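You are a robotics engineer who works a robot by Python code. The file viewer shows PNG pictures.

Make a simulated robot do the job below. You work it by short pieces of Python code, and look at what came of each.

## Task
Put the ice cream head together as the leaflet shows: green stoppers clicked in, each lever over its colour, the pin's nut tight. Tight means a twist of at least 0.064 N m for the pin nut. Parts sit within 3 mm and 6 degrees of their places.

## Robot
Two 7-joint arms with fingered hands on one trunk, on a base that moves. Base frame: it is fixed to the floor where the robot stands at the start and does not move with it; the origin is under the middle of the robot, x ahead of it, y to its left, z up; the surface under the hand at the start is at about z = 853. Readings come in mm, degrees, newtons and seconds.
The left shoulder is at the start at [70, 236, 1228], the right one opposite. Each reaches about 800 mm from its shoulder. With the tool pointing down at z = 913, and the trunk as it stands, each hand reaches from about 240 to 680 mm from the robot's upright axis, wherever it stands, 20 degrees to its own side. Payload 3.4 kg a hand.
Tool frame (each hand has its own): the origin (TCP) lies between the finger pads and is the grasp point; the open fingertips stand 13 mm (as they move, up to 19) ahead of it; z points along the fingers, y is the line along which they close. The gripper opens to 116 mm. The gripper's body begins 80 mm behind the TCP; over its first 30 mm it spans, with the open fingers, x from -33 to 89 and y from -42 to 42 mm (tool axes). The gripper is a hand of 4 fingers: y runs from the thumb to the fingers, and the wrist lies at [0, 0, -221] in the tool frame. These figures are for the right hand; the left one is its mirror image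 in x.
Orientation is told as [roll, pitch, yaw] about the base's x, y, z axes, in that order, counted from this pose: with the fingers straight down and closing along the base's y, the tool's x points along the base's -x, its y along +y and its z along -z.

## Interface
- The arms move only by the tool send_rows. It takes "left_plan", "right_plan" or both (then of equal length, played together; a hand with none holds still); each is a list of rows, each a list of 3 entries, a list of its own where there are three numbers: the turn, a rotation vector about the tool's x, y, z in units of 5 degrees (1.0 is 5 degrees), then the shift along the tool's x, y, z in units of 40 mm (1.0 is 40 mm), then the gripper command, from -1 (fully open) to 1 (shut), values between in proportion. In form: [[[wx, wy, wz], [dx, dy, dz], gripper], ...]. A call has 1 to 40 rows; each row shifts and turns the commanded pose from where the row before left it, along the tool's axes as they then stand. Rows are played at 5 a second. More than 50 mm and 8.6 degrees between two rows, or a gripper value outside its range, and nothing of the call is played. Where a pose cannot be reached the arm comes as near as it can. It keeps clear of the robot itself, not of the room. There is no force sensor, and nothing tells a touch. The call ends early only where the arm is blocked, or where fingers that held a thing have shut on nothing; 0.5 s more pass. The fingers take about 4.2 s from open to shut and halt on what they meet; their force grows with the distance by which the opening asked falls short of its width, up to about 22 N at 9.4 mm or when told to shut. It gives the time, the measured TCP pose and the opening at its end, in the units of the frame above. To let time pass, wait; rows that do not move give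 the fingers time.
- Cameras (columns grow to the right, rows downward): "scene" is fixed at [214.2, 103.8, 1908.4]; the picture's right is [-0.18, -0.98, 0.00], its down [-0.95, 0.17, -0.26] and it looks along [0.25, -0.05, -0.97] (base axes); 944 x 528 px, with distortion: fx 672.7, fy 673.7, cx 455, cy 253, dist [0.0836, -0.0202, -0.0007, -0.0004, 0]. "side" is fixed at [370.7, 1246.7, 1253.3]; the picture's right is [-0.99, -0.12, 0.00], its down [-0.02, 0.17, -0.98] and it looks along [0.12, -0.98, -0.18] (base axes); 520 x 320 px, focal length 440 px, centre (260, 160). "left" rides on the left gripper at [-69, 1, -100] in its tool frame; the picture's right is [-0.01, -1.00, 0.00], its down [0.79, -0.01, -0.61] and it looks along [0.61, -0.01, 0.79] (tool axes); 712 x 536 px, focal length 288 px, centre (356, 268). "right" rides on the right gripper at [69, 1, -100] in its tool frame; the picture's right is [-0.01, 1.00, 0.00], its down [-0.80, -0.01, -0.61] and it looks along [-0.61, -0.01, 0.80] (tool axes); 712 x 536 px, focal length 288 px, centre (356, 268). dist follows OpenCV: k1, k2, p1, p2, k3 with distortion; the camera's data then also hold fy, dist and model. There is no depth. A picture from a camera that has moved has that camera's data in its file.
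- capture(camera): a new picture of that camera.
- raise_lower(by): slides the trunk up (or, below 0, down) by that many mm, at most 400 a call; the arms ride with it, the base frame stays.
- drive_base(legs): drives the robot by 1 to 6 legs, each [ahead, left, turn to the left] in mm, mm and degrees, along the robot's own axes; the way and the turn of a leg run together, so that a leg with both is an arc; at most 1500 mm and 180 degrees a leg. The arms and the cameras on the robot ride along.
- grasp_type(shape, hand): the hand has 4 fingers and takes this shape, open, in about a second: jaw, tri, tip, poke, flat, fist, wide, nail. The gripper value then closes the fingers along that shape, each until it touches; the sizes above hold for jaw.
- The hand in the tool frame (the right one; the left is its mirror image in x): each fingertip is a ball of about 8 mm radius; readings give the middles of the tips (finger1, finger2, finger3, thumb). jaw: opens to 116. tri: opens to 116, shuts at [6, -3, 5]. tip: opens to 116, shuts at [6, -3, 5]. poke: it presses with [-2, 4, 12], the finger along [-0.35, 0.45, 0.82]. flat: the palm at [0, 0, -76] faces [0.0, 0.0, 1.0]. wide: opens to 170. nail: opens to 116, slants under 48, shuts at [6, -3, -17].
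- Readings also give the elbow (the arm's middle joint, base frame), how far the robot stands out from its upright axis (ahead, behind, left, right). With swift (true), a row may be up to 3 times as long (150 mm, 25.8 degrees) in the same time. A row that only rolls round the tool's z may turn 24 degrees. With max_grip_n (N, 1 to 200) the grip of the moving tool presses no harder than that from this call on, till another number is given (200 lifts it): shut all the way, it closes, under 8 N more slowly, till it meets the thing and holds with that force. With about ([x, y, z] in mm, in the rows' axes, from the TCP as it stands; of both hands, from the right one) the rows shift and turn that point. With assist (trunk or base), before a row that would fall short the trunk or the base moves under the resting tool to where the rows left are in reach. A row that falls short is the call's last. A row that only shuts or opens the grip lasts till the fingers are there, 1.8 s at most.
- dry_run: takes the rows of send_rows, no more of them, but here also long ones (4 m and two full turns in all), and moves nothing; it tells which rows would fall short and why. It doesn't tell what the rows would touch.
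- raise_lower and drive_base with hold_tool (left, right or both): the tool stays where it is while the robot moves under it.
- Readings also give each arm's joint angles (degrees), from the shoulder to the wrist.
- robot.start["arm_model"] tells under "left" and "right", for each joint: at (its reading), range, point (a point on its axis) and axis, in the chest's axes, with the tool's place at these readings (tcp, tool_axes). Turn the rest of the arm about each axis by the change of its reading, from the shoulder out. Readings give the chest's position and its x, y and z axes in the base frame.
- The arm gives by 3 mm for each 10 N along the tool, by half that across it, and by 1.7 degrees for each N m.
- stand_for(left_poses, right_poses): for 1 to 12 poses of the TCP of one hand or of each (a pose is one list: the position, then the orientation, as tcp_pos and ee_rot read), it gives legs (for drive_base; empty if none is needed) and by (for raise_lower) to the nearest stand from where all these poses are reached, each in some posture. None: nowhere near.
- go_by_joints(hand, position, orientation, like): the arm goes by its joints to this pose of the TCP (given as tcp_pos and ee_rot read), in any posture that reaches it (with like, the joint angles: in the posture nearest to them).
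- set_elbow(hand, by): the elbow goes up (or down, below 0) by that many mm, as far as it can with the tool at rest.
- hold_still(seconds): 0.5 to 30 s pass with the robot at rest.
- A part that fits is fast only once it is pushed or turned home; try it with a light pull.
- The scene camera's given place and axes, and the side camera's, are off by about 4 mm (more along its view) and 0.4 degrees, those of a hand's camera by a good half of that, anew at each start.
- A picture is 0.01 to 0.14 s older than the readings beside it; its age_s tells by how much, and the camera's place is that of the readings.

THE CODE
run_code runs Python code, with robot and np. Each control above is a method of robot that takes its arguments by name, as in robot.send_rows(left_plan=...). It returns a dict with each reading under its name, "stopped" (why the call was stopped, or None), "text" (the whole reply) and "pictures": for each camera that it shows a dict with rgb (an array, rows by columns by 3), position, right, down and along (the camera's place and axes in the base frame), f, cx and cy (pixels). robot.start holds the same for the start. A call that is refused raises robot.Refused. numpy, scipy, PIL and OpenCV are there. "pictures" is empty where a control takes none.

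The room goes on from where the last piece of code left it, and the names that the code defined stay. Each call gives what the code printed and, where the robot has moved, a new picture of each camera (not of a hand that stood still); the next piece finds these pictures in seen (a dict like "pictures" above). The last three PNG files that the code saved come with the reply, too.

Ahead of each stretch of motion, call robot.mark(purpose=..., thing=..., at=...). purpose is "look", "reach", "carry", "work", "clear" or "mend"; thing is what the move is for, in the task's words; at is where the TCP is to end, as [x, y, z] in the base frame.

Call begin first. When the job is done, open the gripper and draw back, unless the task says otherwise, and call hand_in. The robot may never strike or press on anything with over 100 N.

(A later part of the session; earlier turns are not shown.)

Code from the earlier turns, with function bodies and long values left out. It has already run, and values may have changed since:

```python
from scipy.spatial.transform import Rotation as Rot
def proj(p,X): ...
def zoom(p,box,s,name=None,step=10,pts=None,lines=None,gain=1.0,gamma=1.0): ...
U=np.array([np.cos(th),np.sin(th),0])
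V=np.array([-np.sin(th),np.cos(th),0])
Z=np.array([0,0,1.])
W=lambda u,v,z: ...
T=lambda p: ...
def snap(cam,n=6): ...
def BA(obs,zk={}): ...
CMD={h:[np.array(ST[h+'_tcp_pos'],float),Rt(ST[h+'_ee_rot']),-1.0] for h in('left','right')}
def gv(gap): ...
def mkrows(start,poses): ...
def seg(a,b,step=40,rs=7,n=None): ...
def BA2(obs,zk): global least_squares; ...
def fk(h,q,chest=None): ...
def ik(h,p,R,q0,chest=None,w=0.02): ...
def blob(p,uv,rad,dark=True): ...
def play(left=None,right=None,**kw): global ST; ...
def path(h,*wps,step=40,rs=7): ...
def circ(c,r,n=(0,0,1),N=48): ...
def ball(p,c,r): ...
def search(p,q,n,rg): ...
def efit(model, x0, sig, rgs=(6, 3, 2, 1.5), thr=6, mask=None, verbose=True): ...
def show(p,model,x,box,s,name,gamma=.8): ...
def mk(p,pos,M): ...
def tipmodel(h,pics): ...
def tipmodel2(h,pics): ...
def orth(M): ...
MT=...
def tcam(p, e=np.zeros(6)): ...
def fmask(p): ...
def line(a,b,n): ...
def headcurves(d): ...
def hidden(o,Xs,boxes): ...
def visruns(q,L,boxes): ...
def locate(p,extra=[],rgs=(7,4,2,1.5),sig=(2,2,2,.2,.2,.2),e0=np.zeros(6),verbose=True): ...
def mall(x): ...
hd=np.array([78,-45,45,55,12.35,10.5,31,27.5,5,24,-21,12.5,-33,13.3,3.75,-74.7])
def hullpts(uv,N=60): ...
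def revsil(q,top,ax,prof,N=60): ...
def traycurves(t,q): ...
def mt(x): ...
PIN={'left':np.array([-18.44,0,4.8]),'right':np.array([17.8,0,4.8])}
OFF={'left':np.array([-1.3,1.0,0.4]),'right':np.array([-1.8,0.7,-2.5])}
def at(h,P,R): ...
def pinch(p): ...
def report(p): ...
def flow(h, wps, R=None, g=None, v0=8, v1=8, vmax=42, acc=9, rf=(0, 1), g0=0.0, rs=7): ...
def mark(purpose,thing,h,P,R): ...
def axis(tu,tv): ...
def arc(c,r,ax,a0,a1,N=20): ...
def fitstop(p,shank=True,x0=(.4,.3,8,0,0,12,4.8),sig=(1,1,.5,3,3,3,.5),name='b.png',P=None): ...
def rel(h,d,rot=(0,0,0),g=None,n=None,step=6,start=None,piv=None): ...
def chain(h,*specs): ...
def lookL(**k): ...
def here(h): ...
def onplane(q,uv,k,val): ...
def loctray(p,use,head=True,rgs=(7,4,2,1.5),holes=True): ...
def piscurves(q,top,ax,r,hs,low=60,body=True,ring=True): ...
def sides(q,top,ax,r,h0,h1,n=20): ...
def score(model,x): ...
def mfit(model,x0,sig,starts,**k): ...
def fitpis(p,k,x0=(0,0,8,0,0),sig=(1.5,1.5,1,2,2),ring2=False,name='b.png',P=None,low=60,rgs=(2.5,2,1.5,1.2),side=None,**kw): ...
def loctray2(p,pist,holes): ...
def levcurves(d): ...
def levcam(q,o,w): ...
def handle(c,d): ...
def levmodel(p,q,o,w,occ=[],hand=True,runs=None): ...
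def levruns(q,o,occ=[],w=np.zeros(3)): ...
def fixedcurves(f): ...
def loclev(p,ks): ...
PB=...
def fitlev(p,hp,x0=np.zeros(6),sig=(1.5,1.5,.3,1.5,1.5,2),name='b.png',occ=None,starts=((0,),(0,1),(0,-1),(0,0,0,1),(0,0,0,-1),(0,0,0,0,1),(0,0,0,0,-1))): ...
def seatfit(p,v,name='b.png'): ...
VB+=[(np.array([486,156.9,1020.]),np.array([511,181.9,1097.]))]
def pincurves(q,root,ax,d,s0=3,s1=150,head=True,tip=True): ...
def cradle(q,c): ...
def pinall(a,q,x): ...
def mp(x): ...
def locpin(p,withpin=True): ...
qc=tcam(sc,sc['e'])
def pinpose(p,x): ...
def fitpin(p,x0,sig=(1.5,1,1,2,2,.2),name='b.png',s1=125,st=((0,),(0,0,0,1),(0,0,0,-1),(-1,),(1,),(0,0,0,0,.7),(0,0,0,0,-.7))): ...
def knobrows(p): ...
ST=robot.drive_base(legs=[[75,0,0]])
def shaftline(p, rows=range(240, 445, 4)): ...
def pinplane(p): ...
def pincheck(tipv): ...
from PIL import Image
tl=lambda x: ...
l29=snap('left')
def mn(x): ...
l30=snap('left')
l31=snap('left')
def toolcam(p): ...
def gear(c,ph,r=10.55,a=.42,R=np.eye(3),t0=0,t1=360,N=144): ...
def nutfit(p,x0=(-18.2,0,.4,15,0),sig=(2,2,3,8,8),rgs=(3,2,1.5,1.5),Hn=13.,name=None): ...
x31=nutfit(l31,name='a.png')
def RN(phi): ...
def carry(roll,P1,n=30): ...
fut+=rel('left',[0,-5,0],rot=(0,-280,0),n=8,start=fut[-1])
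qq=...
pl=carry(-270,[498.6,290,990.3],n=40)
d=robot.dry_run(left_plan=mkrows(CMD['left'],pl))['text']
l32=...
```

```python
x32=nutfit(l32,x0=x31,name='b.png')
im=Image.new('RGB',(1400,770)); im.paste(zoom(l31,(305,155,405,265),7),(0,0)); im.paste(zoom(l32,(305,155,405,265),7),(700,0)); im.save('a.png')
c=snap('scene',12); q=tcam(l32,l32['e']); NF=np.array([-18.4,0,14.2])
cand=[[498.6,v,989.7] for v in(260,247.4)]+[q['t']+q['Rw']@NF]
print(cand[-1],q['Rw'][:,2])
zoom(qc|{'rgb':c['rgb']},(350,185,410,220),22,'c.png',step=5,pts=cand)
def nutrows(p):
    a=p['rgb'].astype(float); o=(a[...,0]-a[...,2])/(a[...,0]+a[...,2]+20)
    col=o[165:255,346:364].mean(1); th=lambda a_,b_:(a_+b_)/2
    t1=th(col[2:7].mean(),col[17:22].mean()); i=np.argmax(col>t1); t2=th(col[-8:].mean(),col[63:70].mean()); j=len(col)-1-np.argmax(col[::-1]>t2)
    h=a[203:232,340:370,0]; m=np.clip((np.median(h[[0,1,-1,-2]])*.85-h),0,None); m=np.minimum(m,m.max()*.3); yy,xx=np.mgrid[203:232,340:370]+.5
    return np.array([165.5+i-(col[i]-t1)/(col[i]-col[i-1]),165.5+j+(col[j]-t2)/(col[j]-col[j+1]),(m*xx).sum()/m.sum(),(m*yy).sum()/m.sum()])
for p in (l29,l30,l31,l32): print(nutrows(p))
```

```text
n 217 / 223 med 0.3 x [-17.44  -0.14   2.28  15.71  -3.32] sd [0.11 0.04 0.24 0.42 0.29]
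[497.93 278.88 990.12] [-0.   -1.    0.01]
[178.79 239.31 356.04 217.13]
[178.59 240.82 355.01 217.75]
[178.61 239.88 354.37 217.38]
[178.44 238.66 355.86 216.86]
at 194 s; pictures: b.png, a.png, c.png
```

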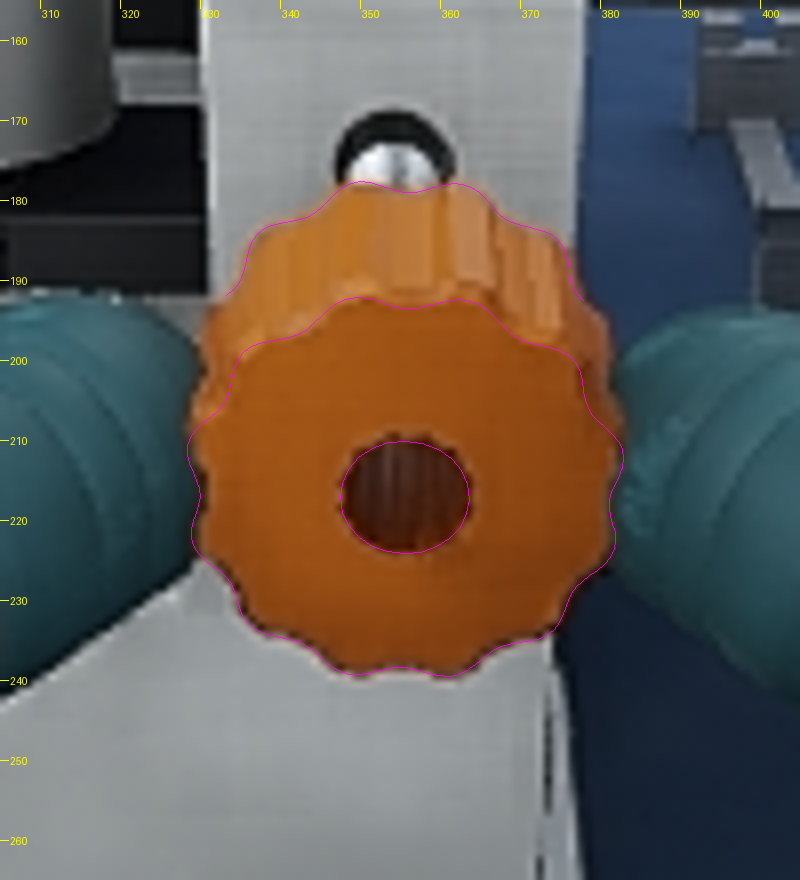

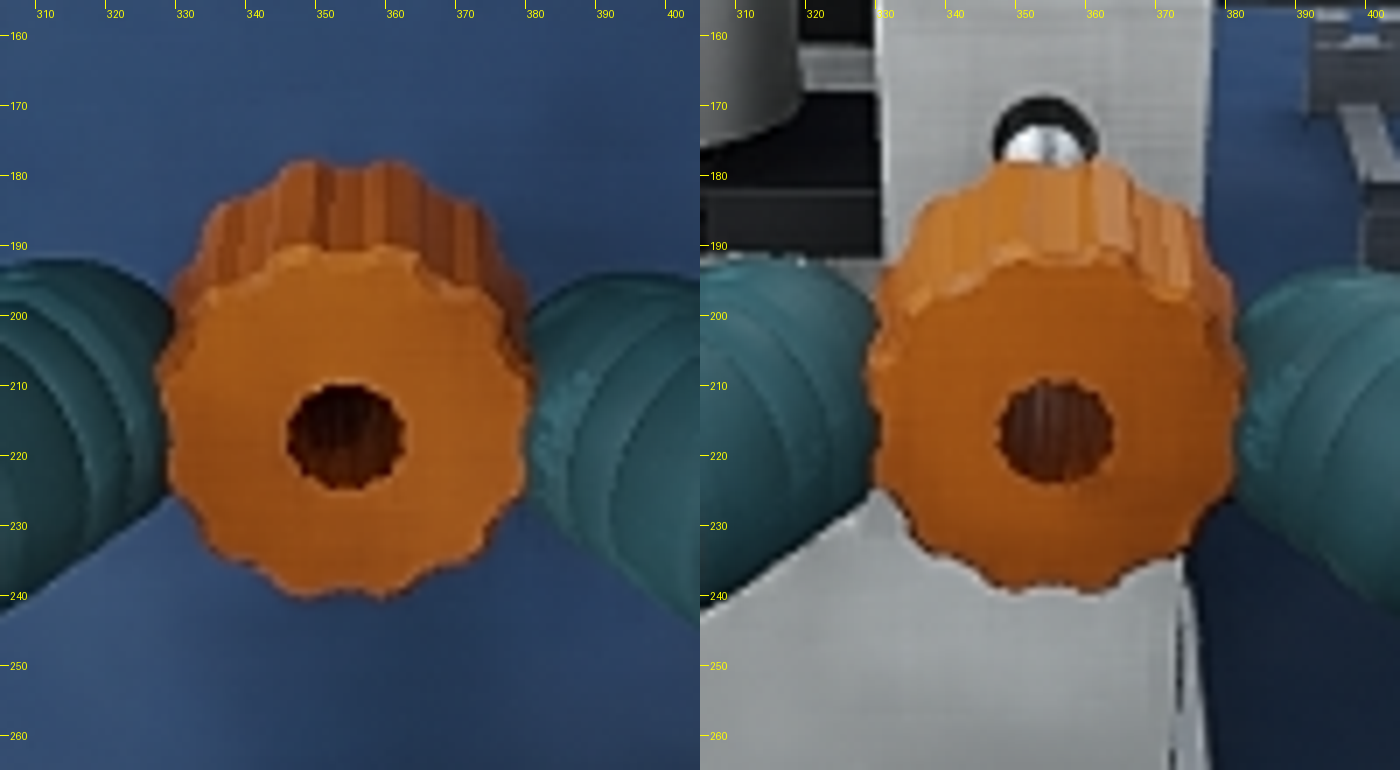

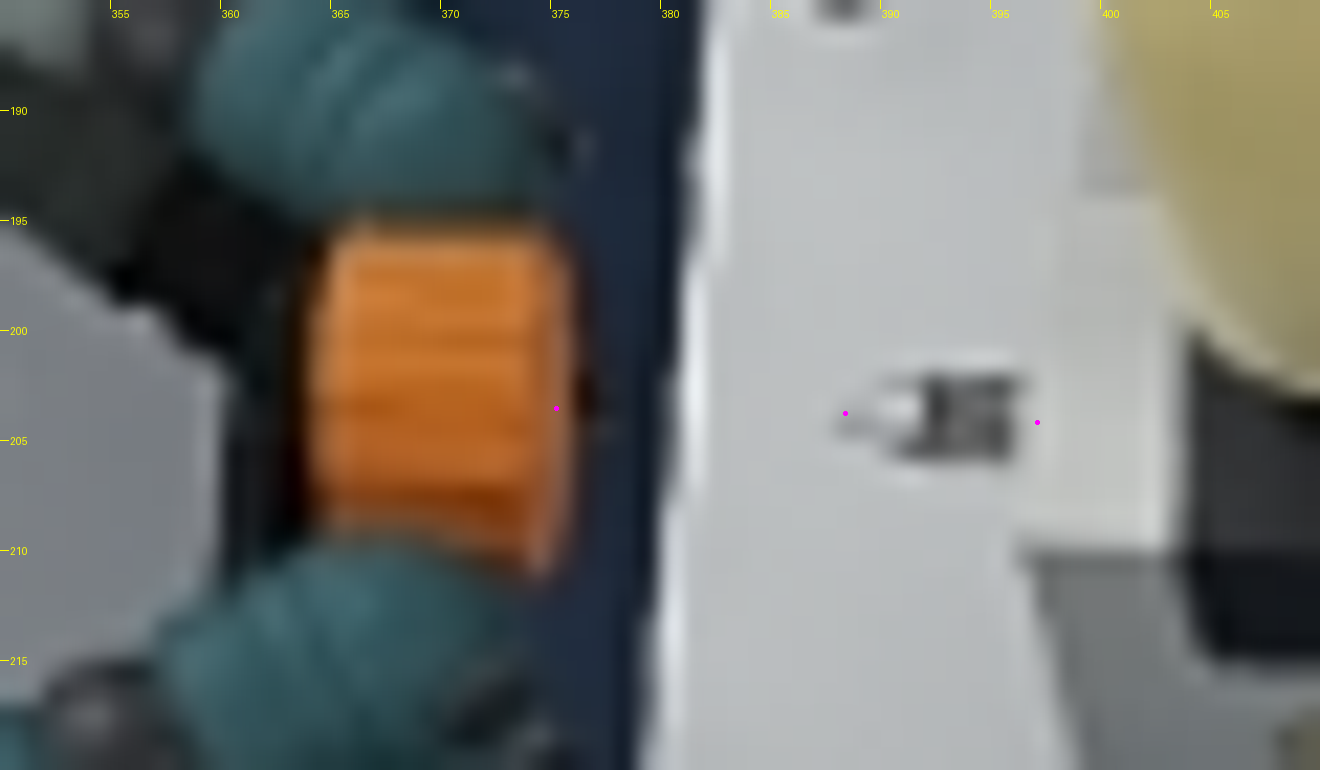

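```python
pl=chain('left',dict(d=[.65,-14,-.25],n=4),dict(d=[0,-12,0],n=7))
robot.mark(purpose='carry',thing='pin nut',at=[float(x) for x in pl[-1][0]])
play(left=pl)
def nutcheck(e0=(-.8,1.8,-1,0,0,0),ref=None):
    p=snap('left'); locate(p,e0=np.array(e0,float),extra=VB+PB); report(p); x=nutfit(p,x0=x32); print('rows',nutrows(p))
    c=snap('scene',12); r=snap('right'); p['c']=c; p['r']=r; p['x']=x
    cand=[[498.6,v,989.7] for v in(260,247.4,91.4,74)]
    im=Image.new('RGB',(1400,1260)); im.paste(zoom(p,(305,145,405,255),7),(0,0)); im.paste(zoom(r,(310,240,410,350),7),(700,0))
    im.paste(zoom(qc|{'rgb':c['rgb']},(365,186,415,221),14,step=5,pts=cand),(0,770)); im.paste(zoom(qc|{'rgb':c['rgb']},(487,191,537,226),14,step=5,pts=cand),(700,770)); im.save('a.png')
    print('right',T(ST['right_tcp_pos']),ST['right_fingertips'])
    return p
l33=nutcheck()
```

```text
left cmd [500.35 267.6  971.11] read [501.16 264.75 971.3 ] [167.6, -89.8, 89.5] gap 15.6 tips [[-19.0, 15.8, 4.4], [19.5, 11.2, 3.4], [19.5, -9.4, 3.4], [-18.2, -17.4, 4.9]] q [75.9, 68.3, -124.0, 107.4, 14.1, 55.8, 125.5]
stopped: None t 196.6
>> left joints allow a turn about the tool's z of: [320.0, -50.0]
n 153 / 269 med 0.28 x [-1.7   2.21 -1.08  0.05  0.03  0.05] sd [0.1  0.2  0.1  0.07 0.07 0.09]
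pinch [499.44 262.21 988.67] rpy [175.34 -89.86  94.51] true-cmd pinch [-0.91 -0.59 -0.88]
n 219 / 223 med 0.32 x [-17.04  -0.24   3.53  16.27  -4.39] sd [0.12 0.04 0.25 0.43 0.29]
rows [178.01 238.79 355.94 216.58]
right [500.29  60.26 990.6 ] [[18.8, 14.7, 4.3], [-18.0, 14.7, 5.3], [-18.3, -14.5, 5.0], [19.2, -15.0, 3.2]]
at 197 s; pictures: scene, left, side, a.png
```

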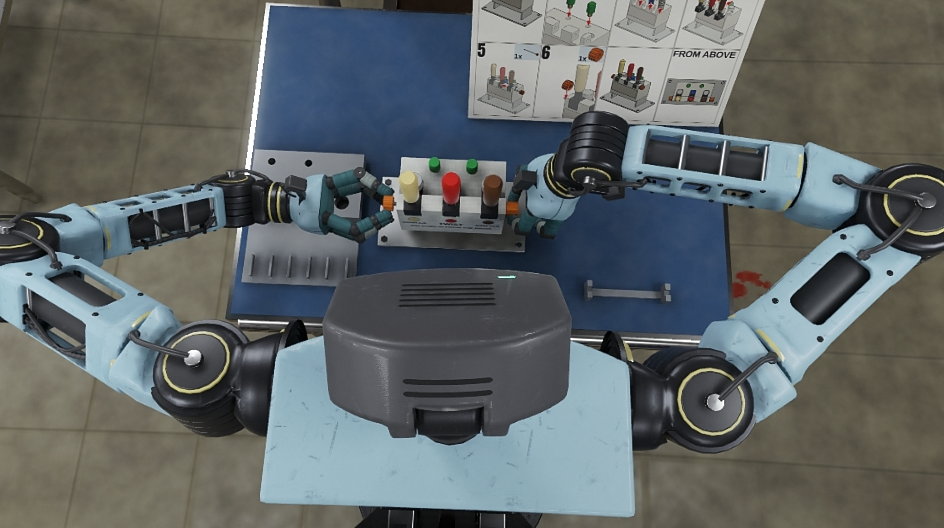

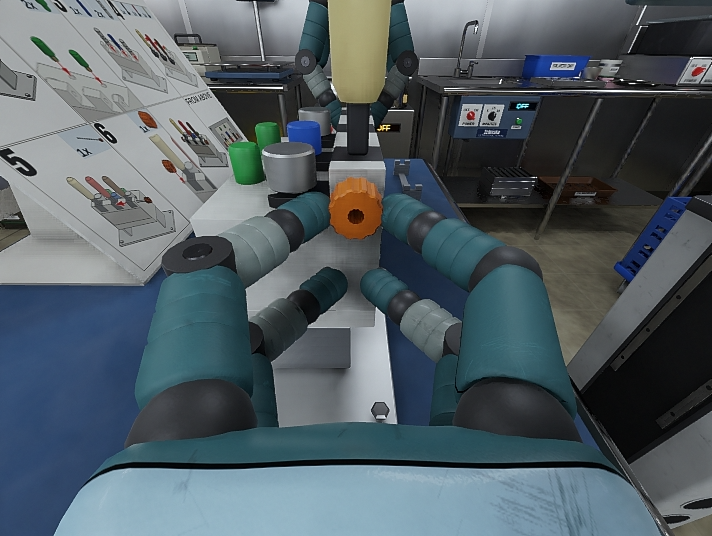

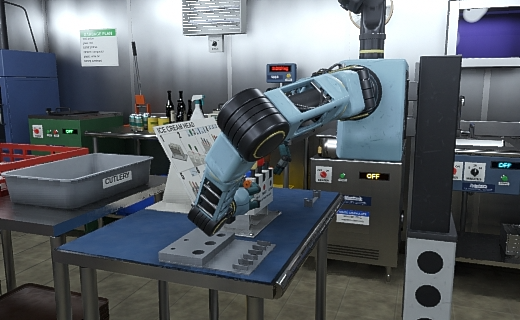

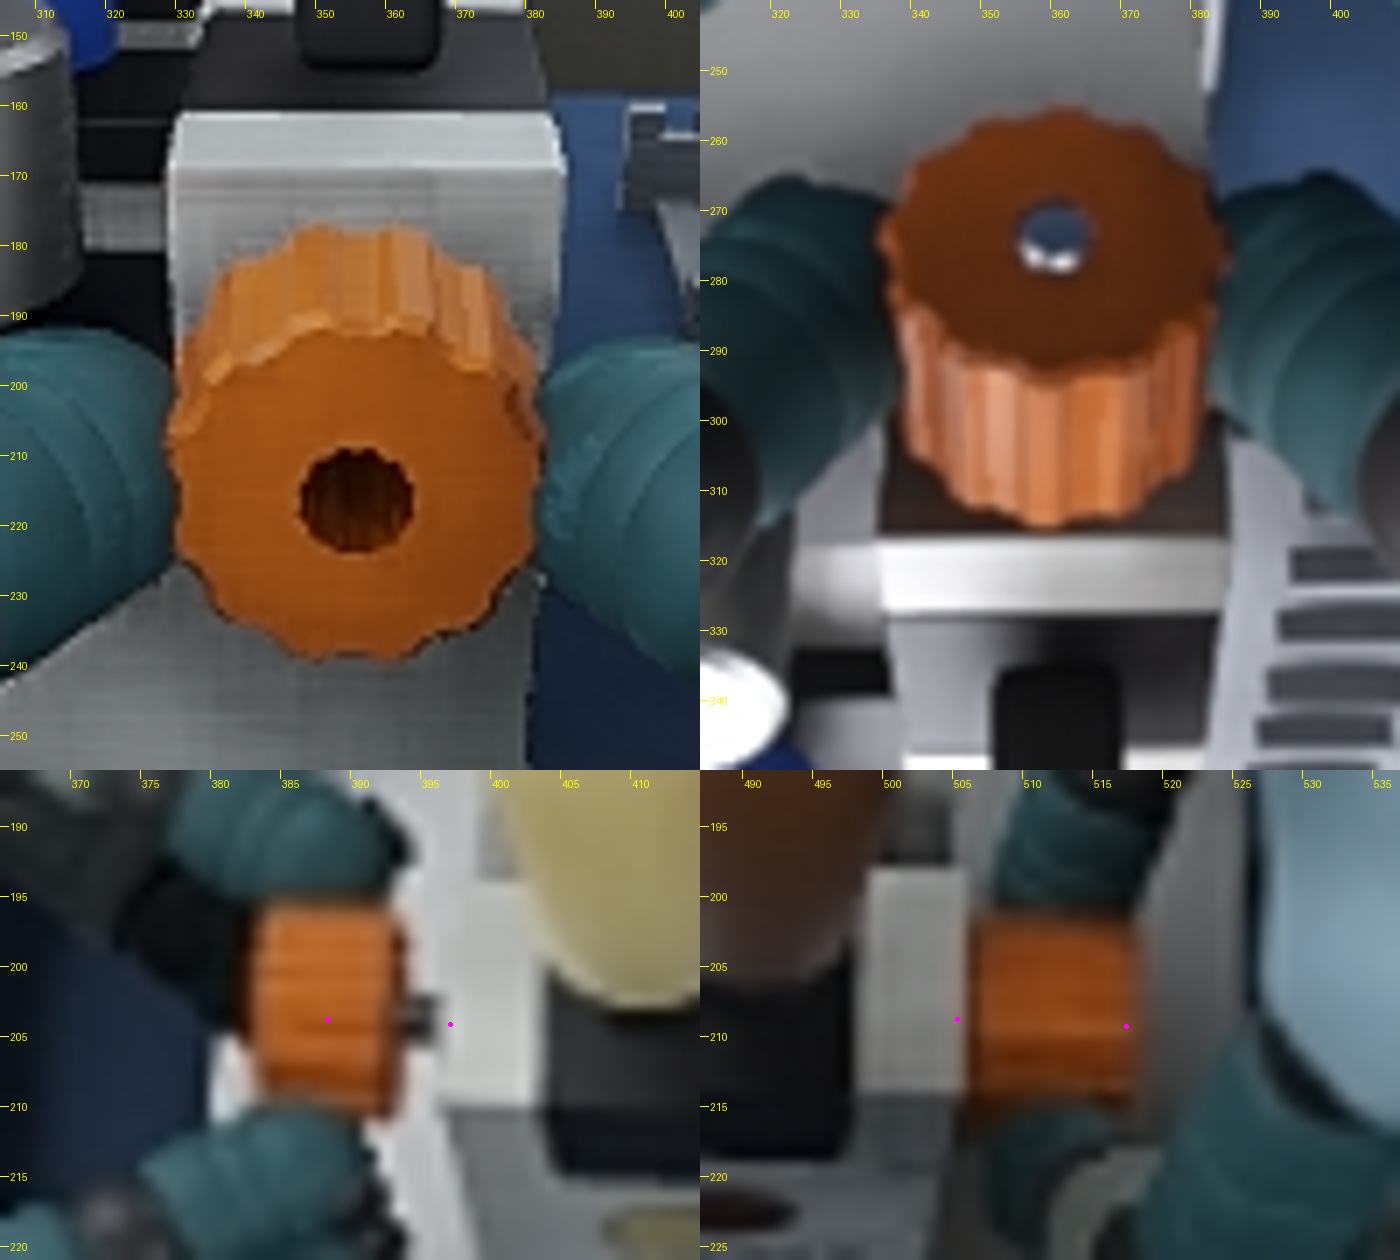

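```python
pl=chain('left',dict(d=[-.6,-2.0,.9],n=2),dict(d=[0,-1.0,0],rot=(0,-90,0),n=12))
robot.mark(purpose='work',thing='pin nut',at=[float(x) for x in pl[-1][0]])
play(left=pl)
l34=nutcheck()
```

```text
left cmd [518.19 264.6  990.45] read [519.35 263.63 991.1 ] [90.0, 0.0, 167.3] gap 15.6 tips [[-19.0, 15.8, 4.4], [19.5, 11.2, 3.4], [19.4, -11.1, 2.5], [-18.2, -17.4, 4.9]] q [62.9, 71.1, -103.6, 108.0, 4.9, 54.0, 47.0]
stopped: None t 200.0
>> left joints allow a turn about the tool's z of: [230.0, -140.0]
n 103 / 155 med 0.2 x [-3.37  2.06 -1.11  0.08  0.17  0.24] sd [0.13 0.18 0.09 0.08 0.09 0.05]
pinch [497.56 260.81 990.04] rpy [  89.92   -0.17 -179.76] true-cmd pinch [-2.19  1.01 -0.41]
n 216 / 223 med 0.38 x [-16.98  -0.24   3.03  14.4   -4.57] sd [0.12 0.04 0.27 0.44 0.3 ]
rows [178.07 239.17 355.74 217.2 ]
right [500.39  60.28 990.5 ] [[18.8, 14.7, 4.3], [-18.0, 14.7, 5.3], [-18.3, -14.5, 5.0], [19.2, -15.0, 3.2]]
at 200 s; pictures: scene, left, side, a.png
```

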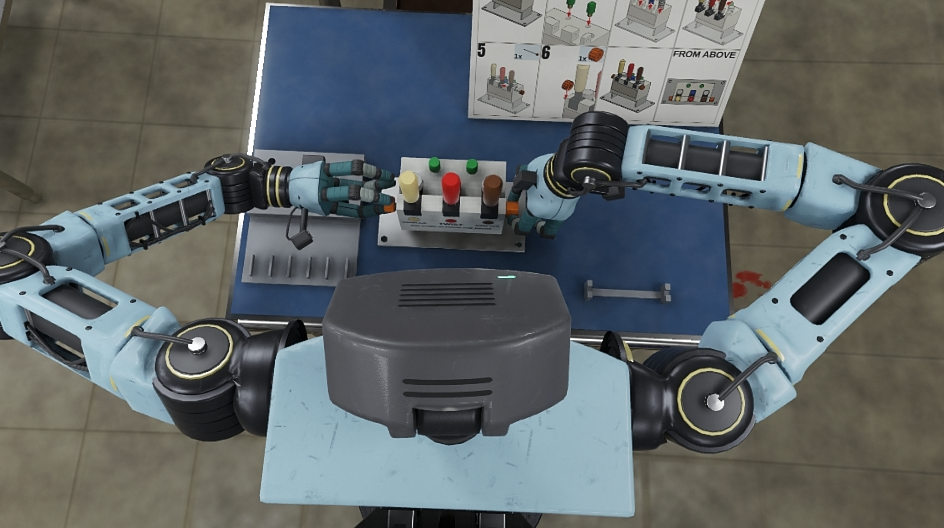

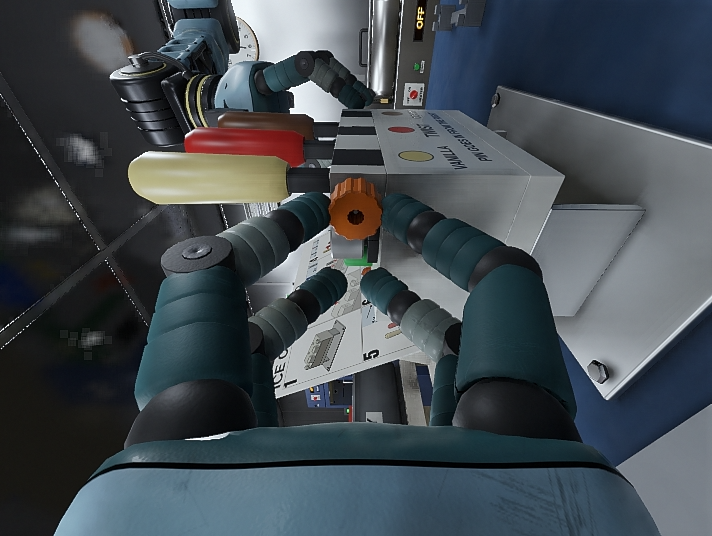

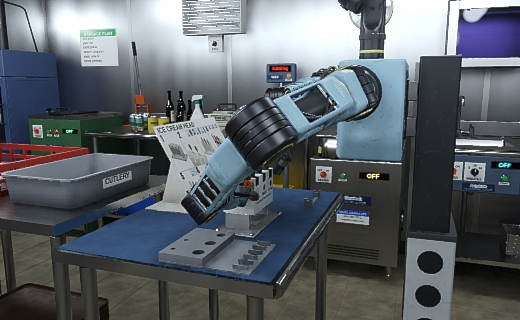

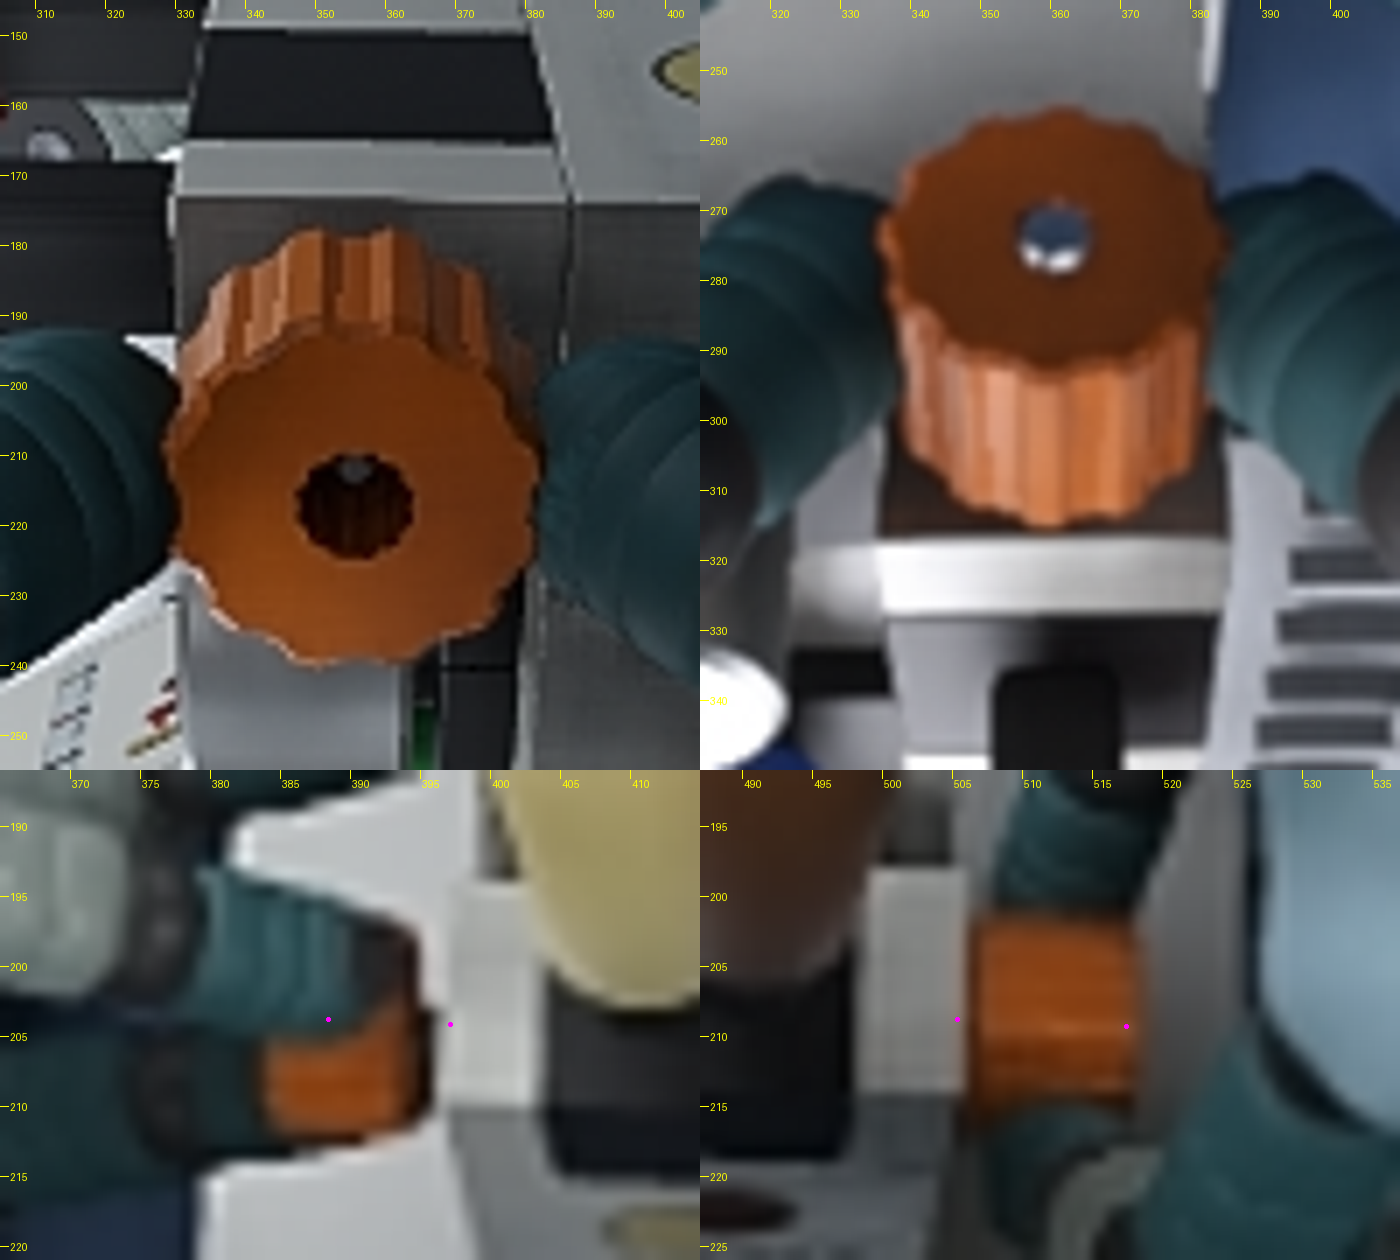

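```python
pl=chain('left',dict(d=[.3,-0.7,0],rot=(0,-210,0),n=27))
d=robot.dry_run(left_plan=mkrows(CMD['left'],pl))['text']; print(d)
if d.startswith('every row'):
    robot.mark(purpose='work',thing='pin nut',at=[float(x) for x in pl[-1][0]])
    play(left=pl)
    l35=nutcheck(e0=(-1.5,2,-.5,0,0,0))
```

```text
every row is in reach
left fingertips at the last pose, as now bent (base frame): [[553.0, 140.0, 977.0], [519.0, 149.0, 962.0], [508.0, 152.0, 981.0], [536.0, 143.0, 1005.0]]
left cmd [484.08 263.9  981.23] read [483.9 262.2 980.9] [-89.7, -30.1, -12.7] gap 15.7 tips [[-19.5, 16.7, 5.6], [19.7, 12.5, 3.3], [19.4, -11.1, 2.5], [-19.0, -15.9, 5.2]] q [36.9, 74.8, -79.3, 113.0, -4.1, 52.5, -160.5]
stopped: None t 206.0
>> left joints allow a turn about the tool's z of: [10.0, -350.0]
n 222 / 281 med 0.37 x [-1.41  2.95 -0.02  0.03 -0.05 -0.41] sd [0.09 0.16 0.09 0.05 0.06 0.07]
pinch [498.41 260.23 990.11] rpy [-89.67 -30.15  -0.42] true-cmd pinch [-1.64  1.13 -0.34]
n 218 / 223 med 0.24 x [-17.8    0.55   1.9   12.72  -4.03] sd [0.11 0.03 0.23 0.41 0.27]
rows [177.8  239.79 353.86 216.37]
right [500.39  60.28 990.6 ] [[18.8, 14.7, 4.3], [-18.0, 14.7, 5.3], [-18.3, -14.5, 5.0], [19.2, -15.0, 3.2]]
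at 206 s; pictures: scene, left, side, a.png
```

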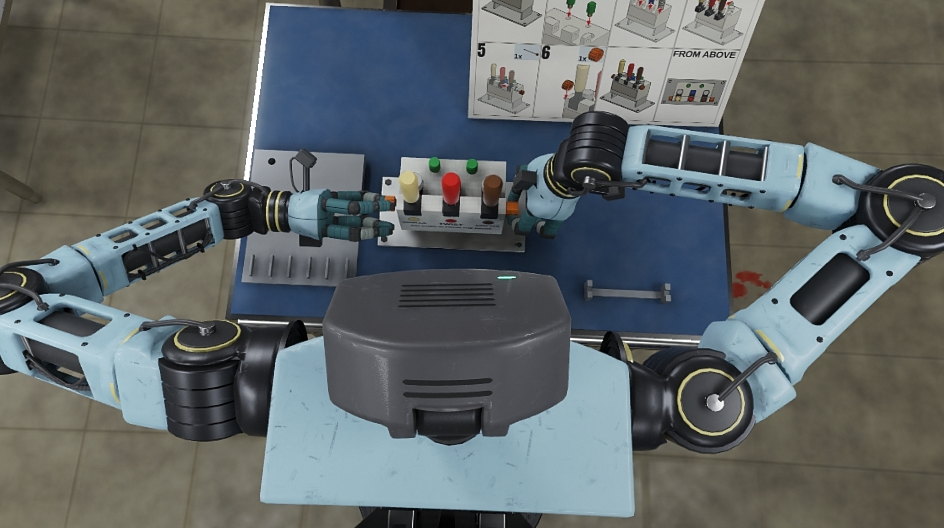

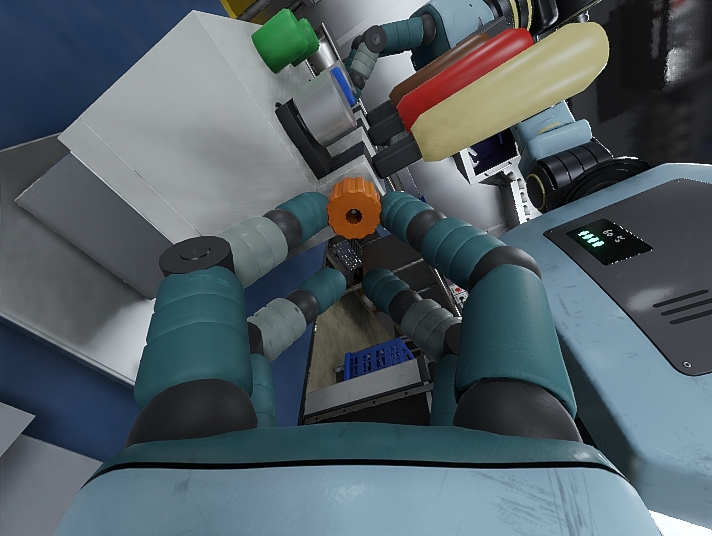

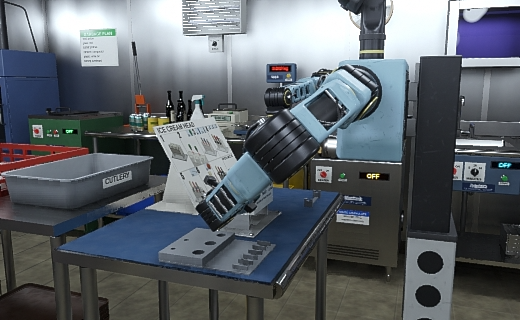

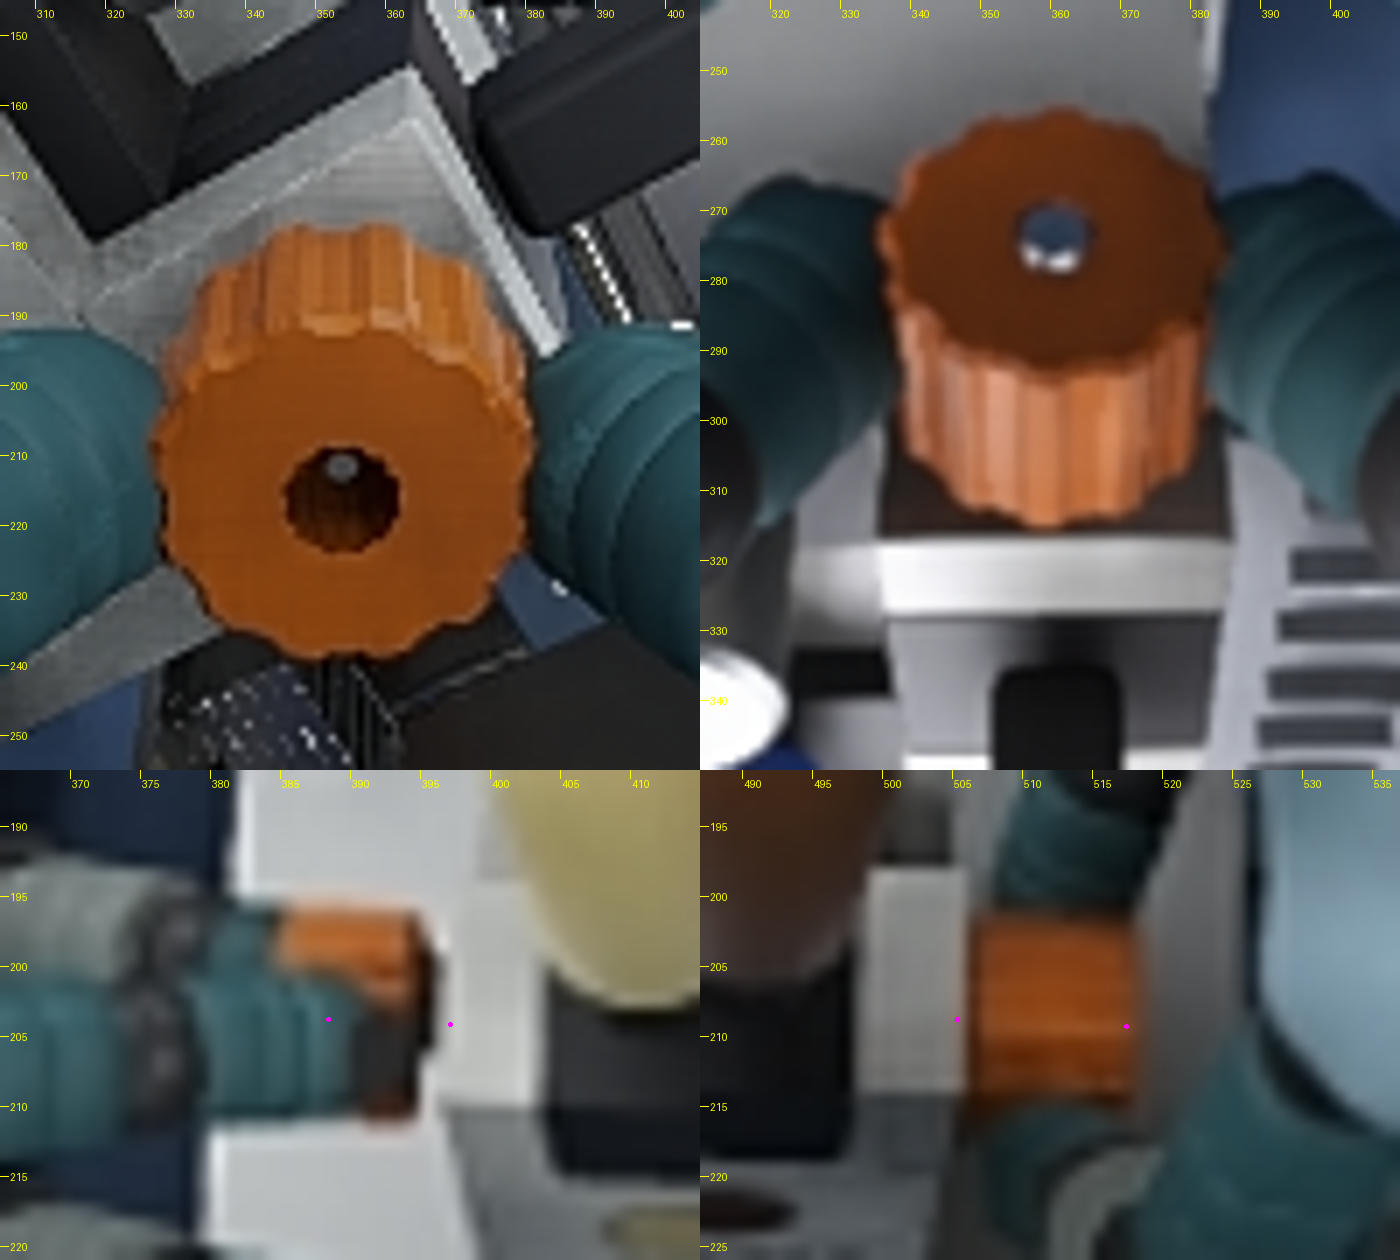

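```python
pl=chain('left',dict(d=[0,3.0,0],n=2))
robot.mark(purpose='work',thing='pin nut',at=[float(x) for x in pl[-1][0]])
play(left=pl)
l36=nutcheck(e0=(-1.5,2.5,-.5,0,0,0))
for p in (l33,l34,l35,l36):
    a=p['c']['rgb'].astype(float); print(a[197:200,381:398,0].mean(0).round(0), a[197:200,391:398,2].mean(0).round(0))
```

```text
left cmd [484.08 266.9  981.23] read [483.77 264.12 981.  ] [-89.8, -29.9, -12.9] gap 15.0 tips [[-19.5, 16.7, 5.6], [18.8, 12.6, 3.6], [19.8, -12.3, 2.9], [-17.9, -15.8, 5.1]] q [36.8, 74.9, -79.3, 112.8, -4.2, 52.8, -160.3]
stopped: None t 207.0
>> left joints allow a turn about the tool's z of: [10.0, -350.0]
n 220 / 281 med 0.39 x [-1.41  1.61 -0.78  0.1  -0.14 -0.27] sd [0.1  0.16 0.09 0.05 0.07 0.08]
pinch [498.3  260.78 989.43] rpy [-89.68 -30.04  -0.53] true-cmd pinch [-1.75 -1.32 -1.02]
n 221 / 223 med 0.27 x [-17.46   0.24   2.77  14.76  -3.99] sd [0.11 0.04 0.24 0.42 0.28]
rows [177.76 239.47 354.73 216.17]
right [500.29  60.26 990.6 ] [[18.8, 14.7, 4.3], [-18.0, 14.7, 5.3], [-18.3, -14.5, 5.0], [19.2, -15.0, 3.2]]
[ 18.  34. 115. 178. 180. 185. 186. 185. 184. 182. 181. 156. 103. 177. 196. 187. 183.] [ 54.  53.  42. 154. 194. 189. 184.]
[ 53.  48.  41.  56.  52.  40.  59.  51.  57.  34.  34.  37.  50.  74. 191. 192. 165.] [ 36.  33.  39.  62. 186. 192. 166.]
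[ 63.  60.  62.  92. 149. 165. 166. 168. 170. 168. 165. 165. 156.  91. 100. 184. 188.] [ 42.  47.  57.  27.  73. 178. 187.]
[ 61.  58.  60.  86. 148. 167. 167. 170. 174. 175. 176. 176. 168. 110. 132. 200. 187.] [ 50.  56.  66.  42. 103. 194. 187.]
at 207 s; pictures: scene, side, a.png
```

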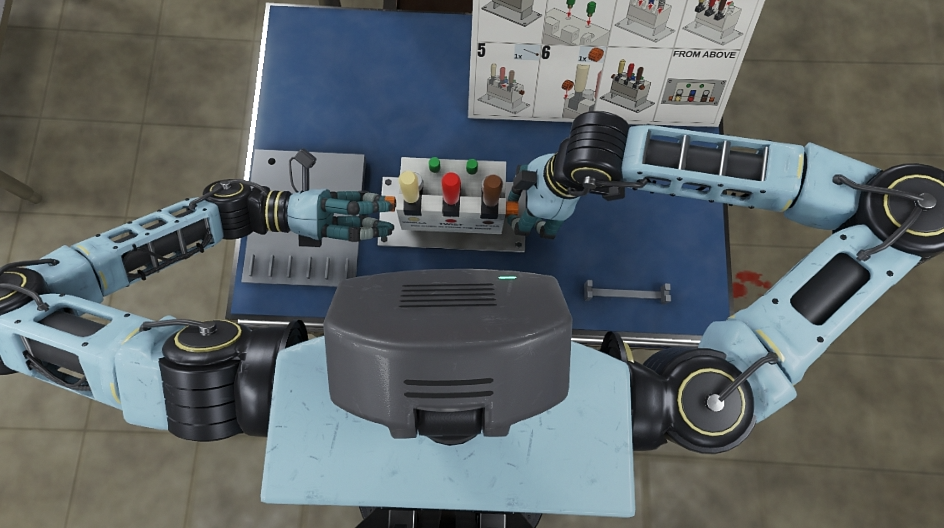

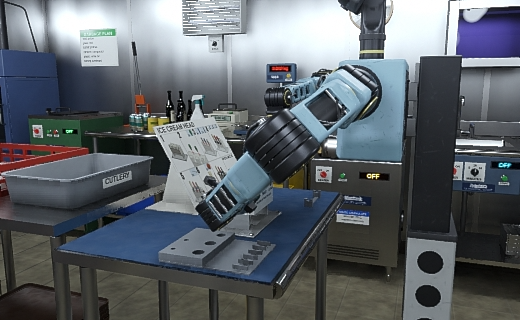

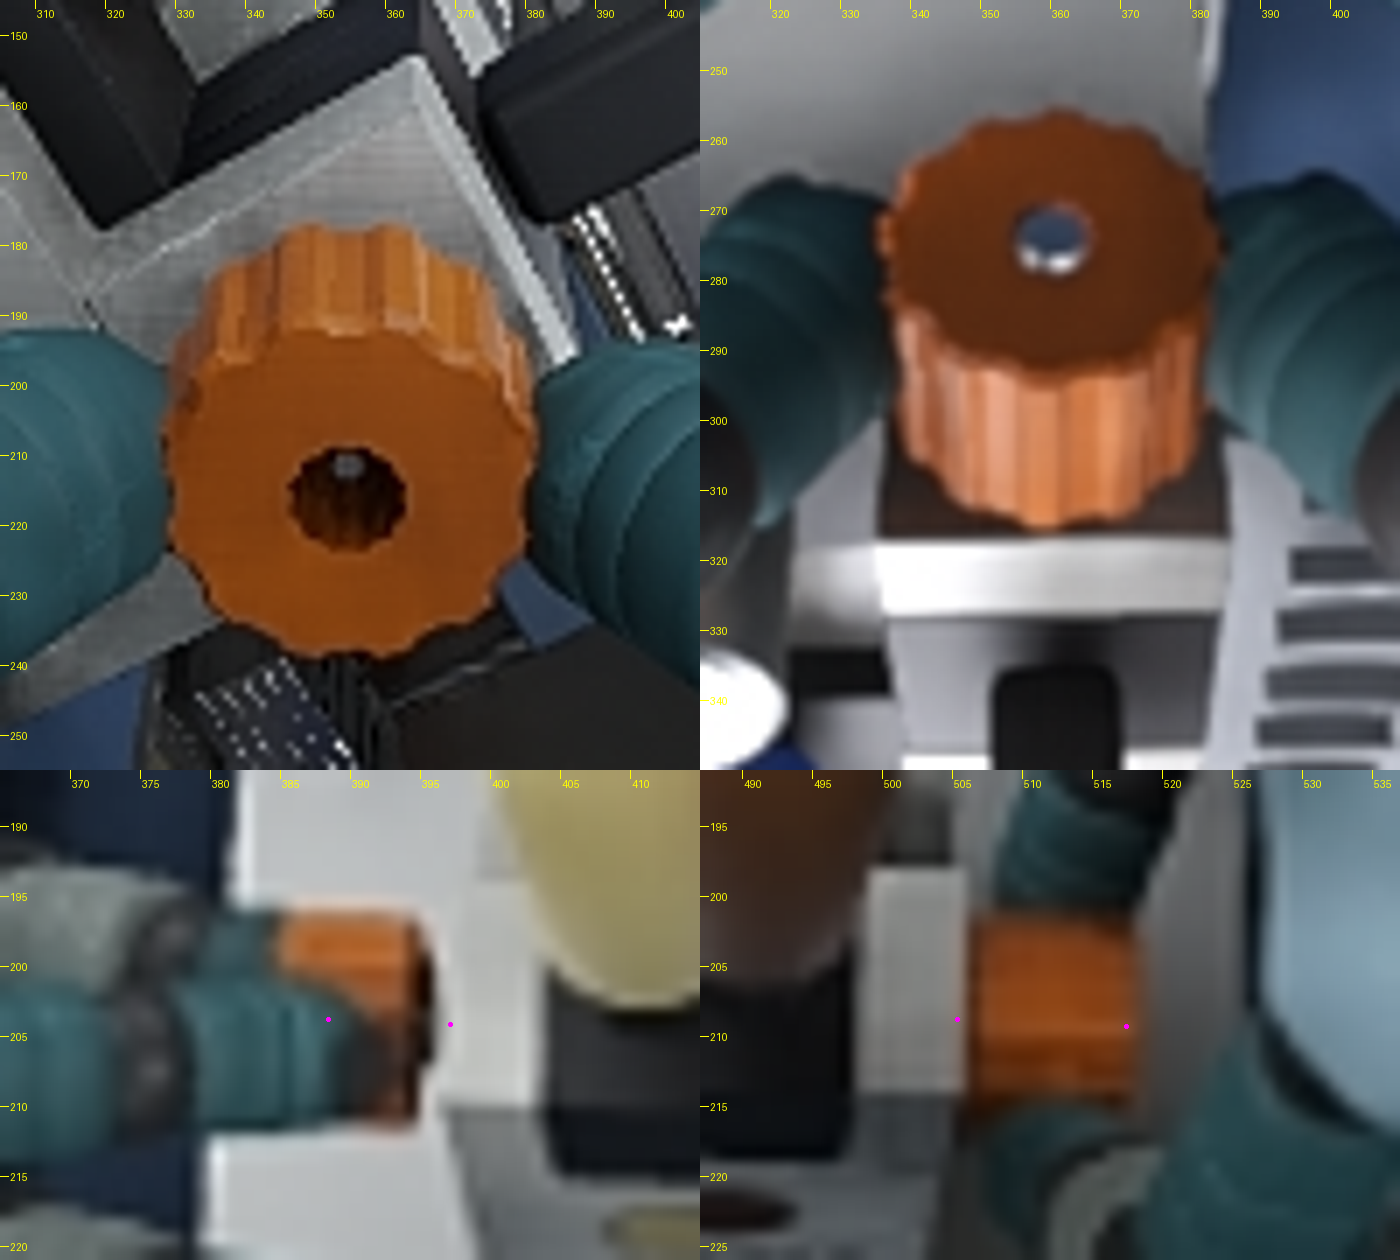

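```python
def unwind(deg=300,step=15,gap=34,dv=0.):
    global ST
    g=gv(gap); n=int(round(deg/step))
    rows=[[[0,0,0],[0,0,0],g]]+[[[0,0,-deg/n/5],[0,0,0],g]]*n
    end=rel('left',[0,0,0],rot=(0,deg,0),g=g,n=n)[-1]
    robot.mark(purpose='work',thing='pin nut',at=[float(x) for x in end[0]])
    ST=robot.send_rows(left_plan=rows,about=[float(x) for x in PIN['left']]); CMD['left']=list(end)
    print('cmd',T(end[0]),'read',T(ST['left_tcp_pos']),ST['left_ee_rot'],ST['left_finger_gap'],ST['left_joint angles'],ST['stopped'],ST['clock'])
unwind()
l37=nutcheck(e0=(-1.5,2,-1,0,0,0))
```

```text
Traceback (most recent call last):
  File "code108", line 9, in <module>
    unwind()
    ~~~~~~^^
  File "code108", line 7, in unwind
    ST=robot.send_rows(left_plan=rows,about=[float(x) for x in PIN['left']]); CMD['left']=list(end)
Refused: row 2 steps farther than a row can; nothing moved
at 207 s; pictures: scene, side
```

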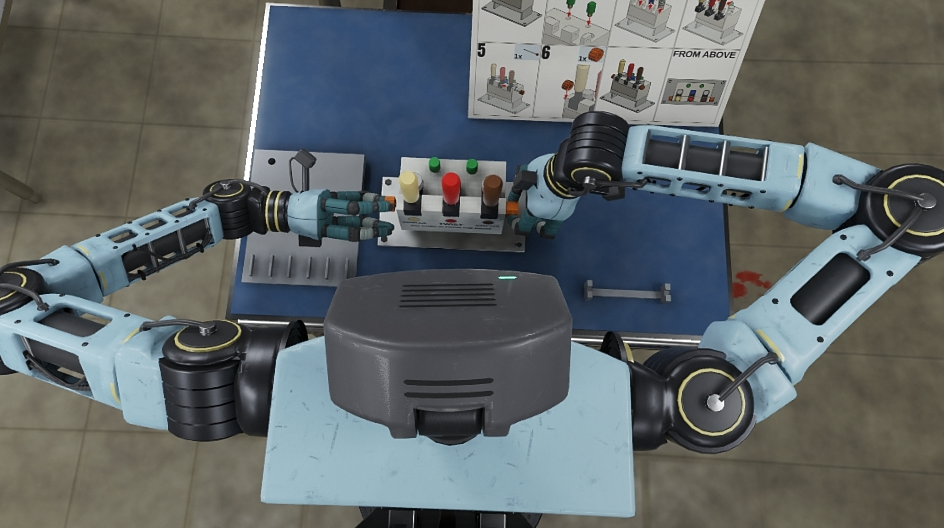

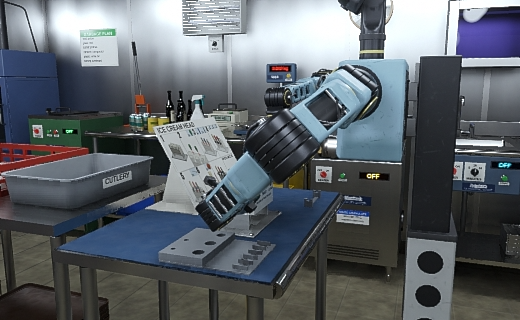

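```python
def unwind(deg=300,gap=32,d=(0,0,0)):
    pl=chain('left',dict(d=[0,0,0],n=1,g=gv(gap)),dict(d=d,rot=(0,deg,0),n=int(np.ceil(deg/8.5))))
    t=robot.dry_run(left_plan=mkrows(CMD['left'],pl))['text']
    assert t.startswith('every row'),t
    robot.mark(purpose='work',thing='pin nut',at=[float(x) for x in pl[-1][0]])
    play(left=pl)
unwind(d=(0,-1.4,0))
l37=nutcheck(e0=(-1.5,2,-1,0,0,0))
```

```text
left cmd [500.05 265.5  972.01] read [500.43 264.8  972.9 ] [70.6, -89.6, -173.1] gap 31.2 tips [[-19.0, 23.5, 3.4], [19.3, 24.0, 4.7], [19.3, -23.4, 4.9], [-17.9, -25.3, 5.4]] q [72.9, 69.8, -120.0, 108.4, 11.8, 54.7, 127.0]
stopped: None t 215.7
>> left joints allow a turn about the tool's z of: [320.0, -50.0]
n 159 / 264 med 0.27 x [-1.89  2.65 -0.86 -0.01 -0.25  0.  ] sd [0.09 0.2  0.1  0.07 0.07 0.08]
pinch [498.35 262.61 990.47] rpy [  79.07  -89.36 -168.87] true-cmd pinch [-1.7   1.91  0.02]
n 220 / 223 med 0.29 x [-15.76   0.24   5.76  13.61  -4.54] sd [0.12 0.04 0.26 0.43 0.29]
rows [178.94 238.36 354.71 216.92]
right [500.39  60.28 990.6 ] [[18.8, 14.7, 4.3], [-18.0, 14.7, 5.3], [-18.3, -14.5, 5.0], [19.2, -15.0, 3.2]]
at 216 s; pictures: scene, left, side, a.png
```

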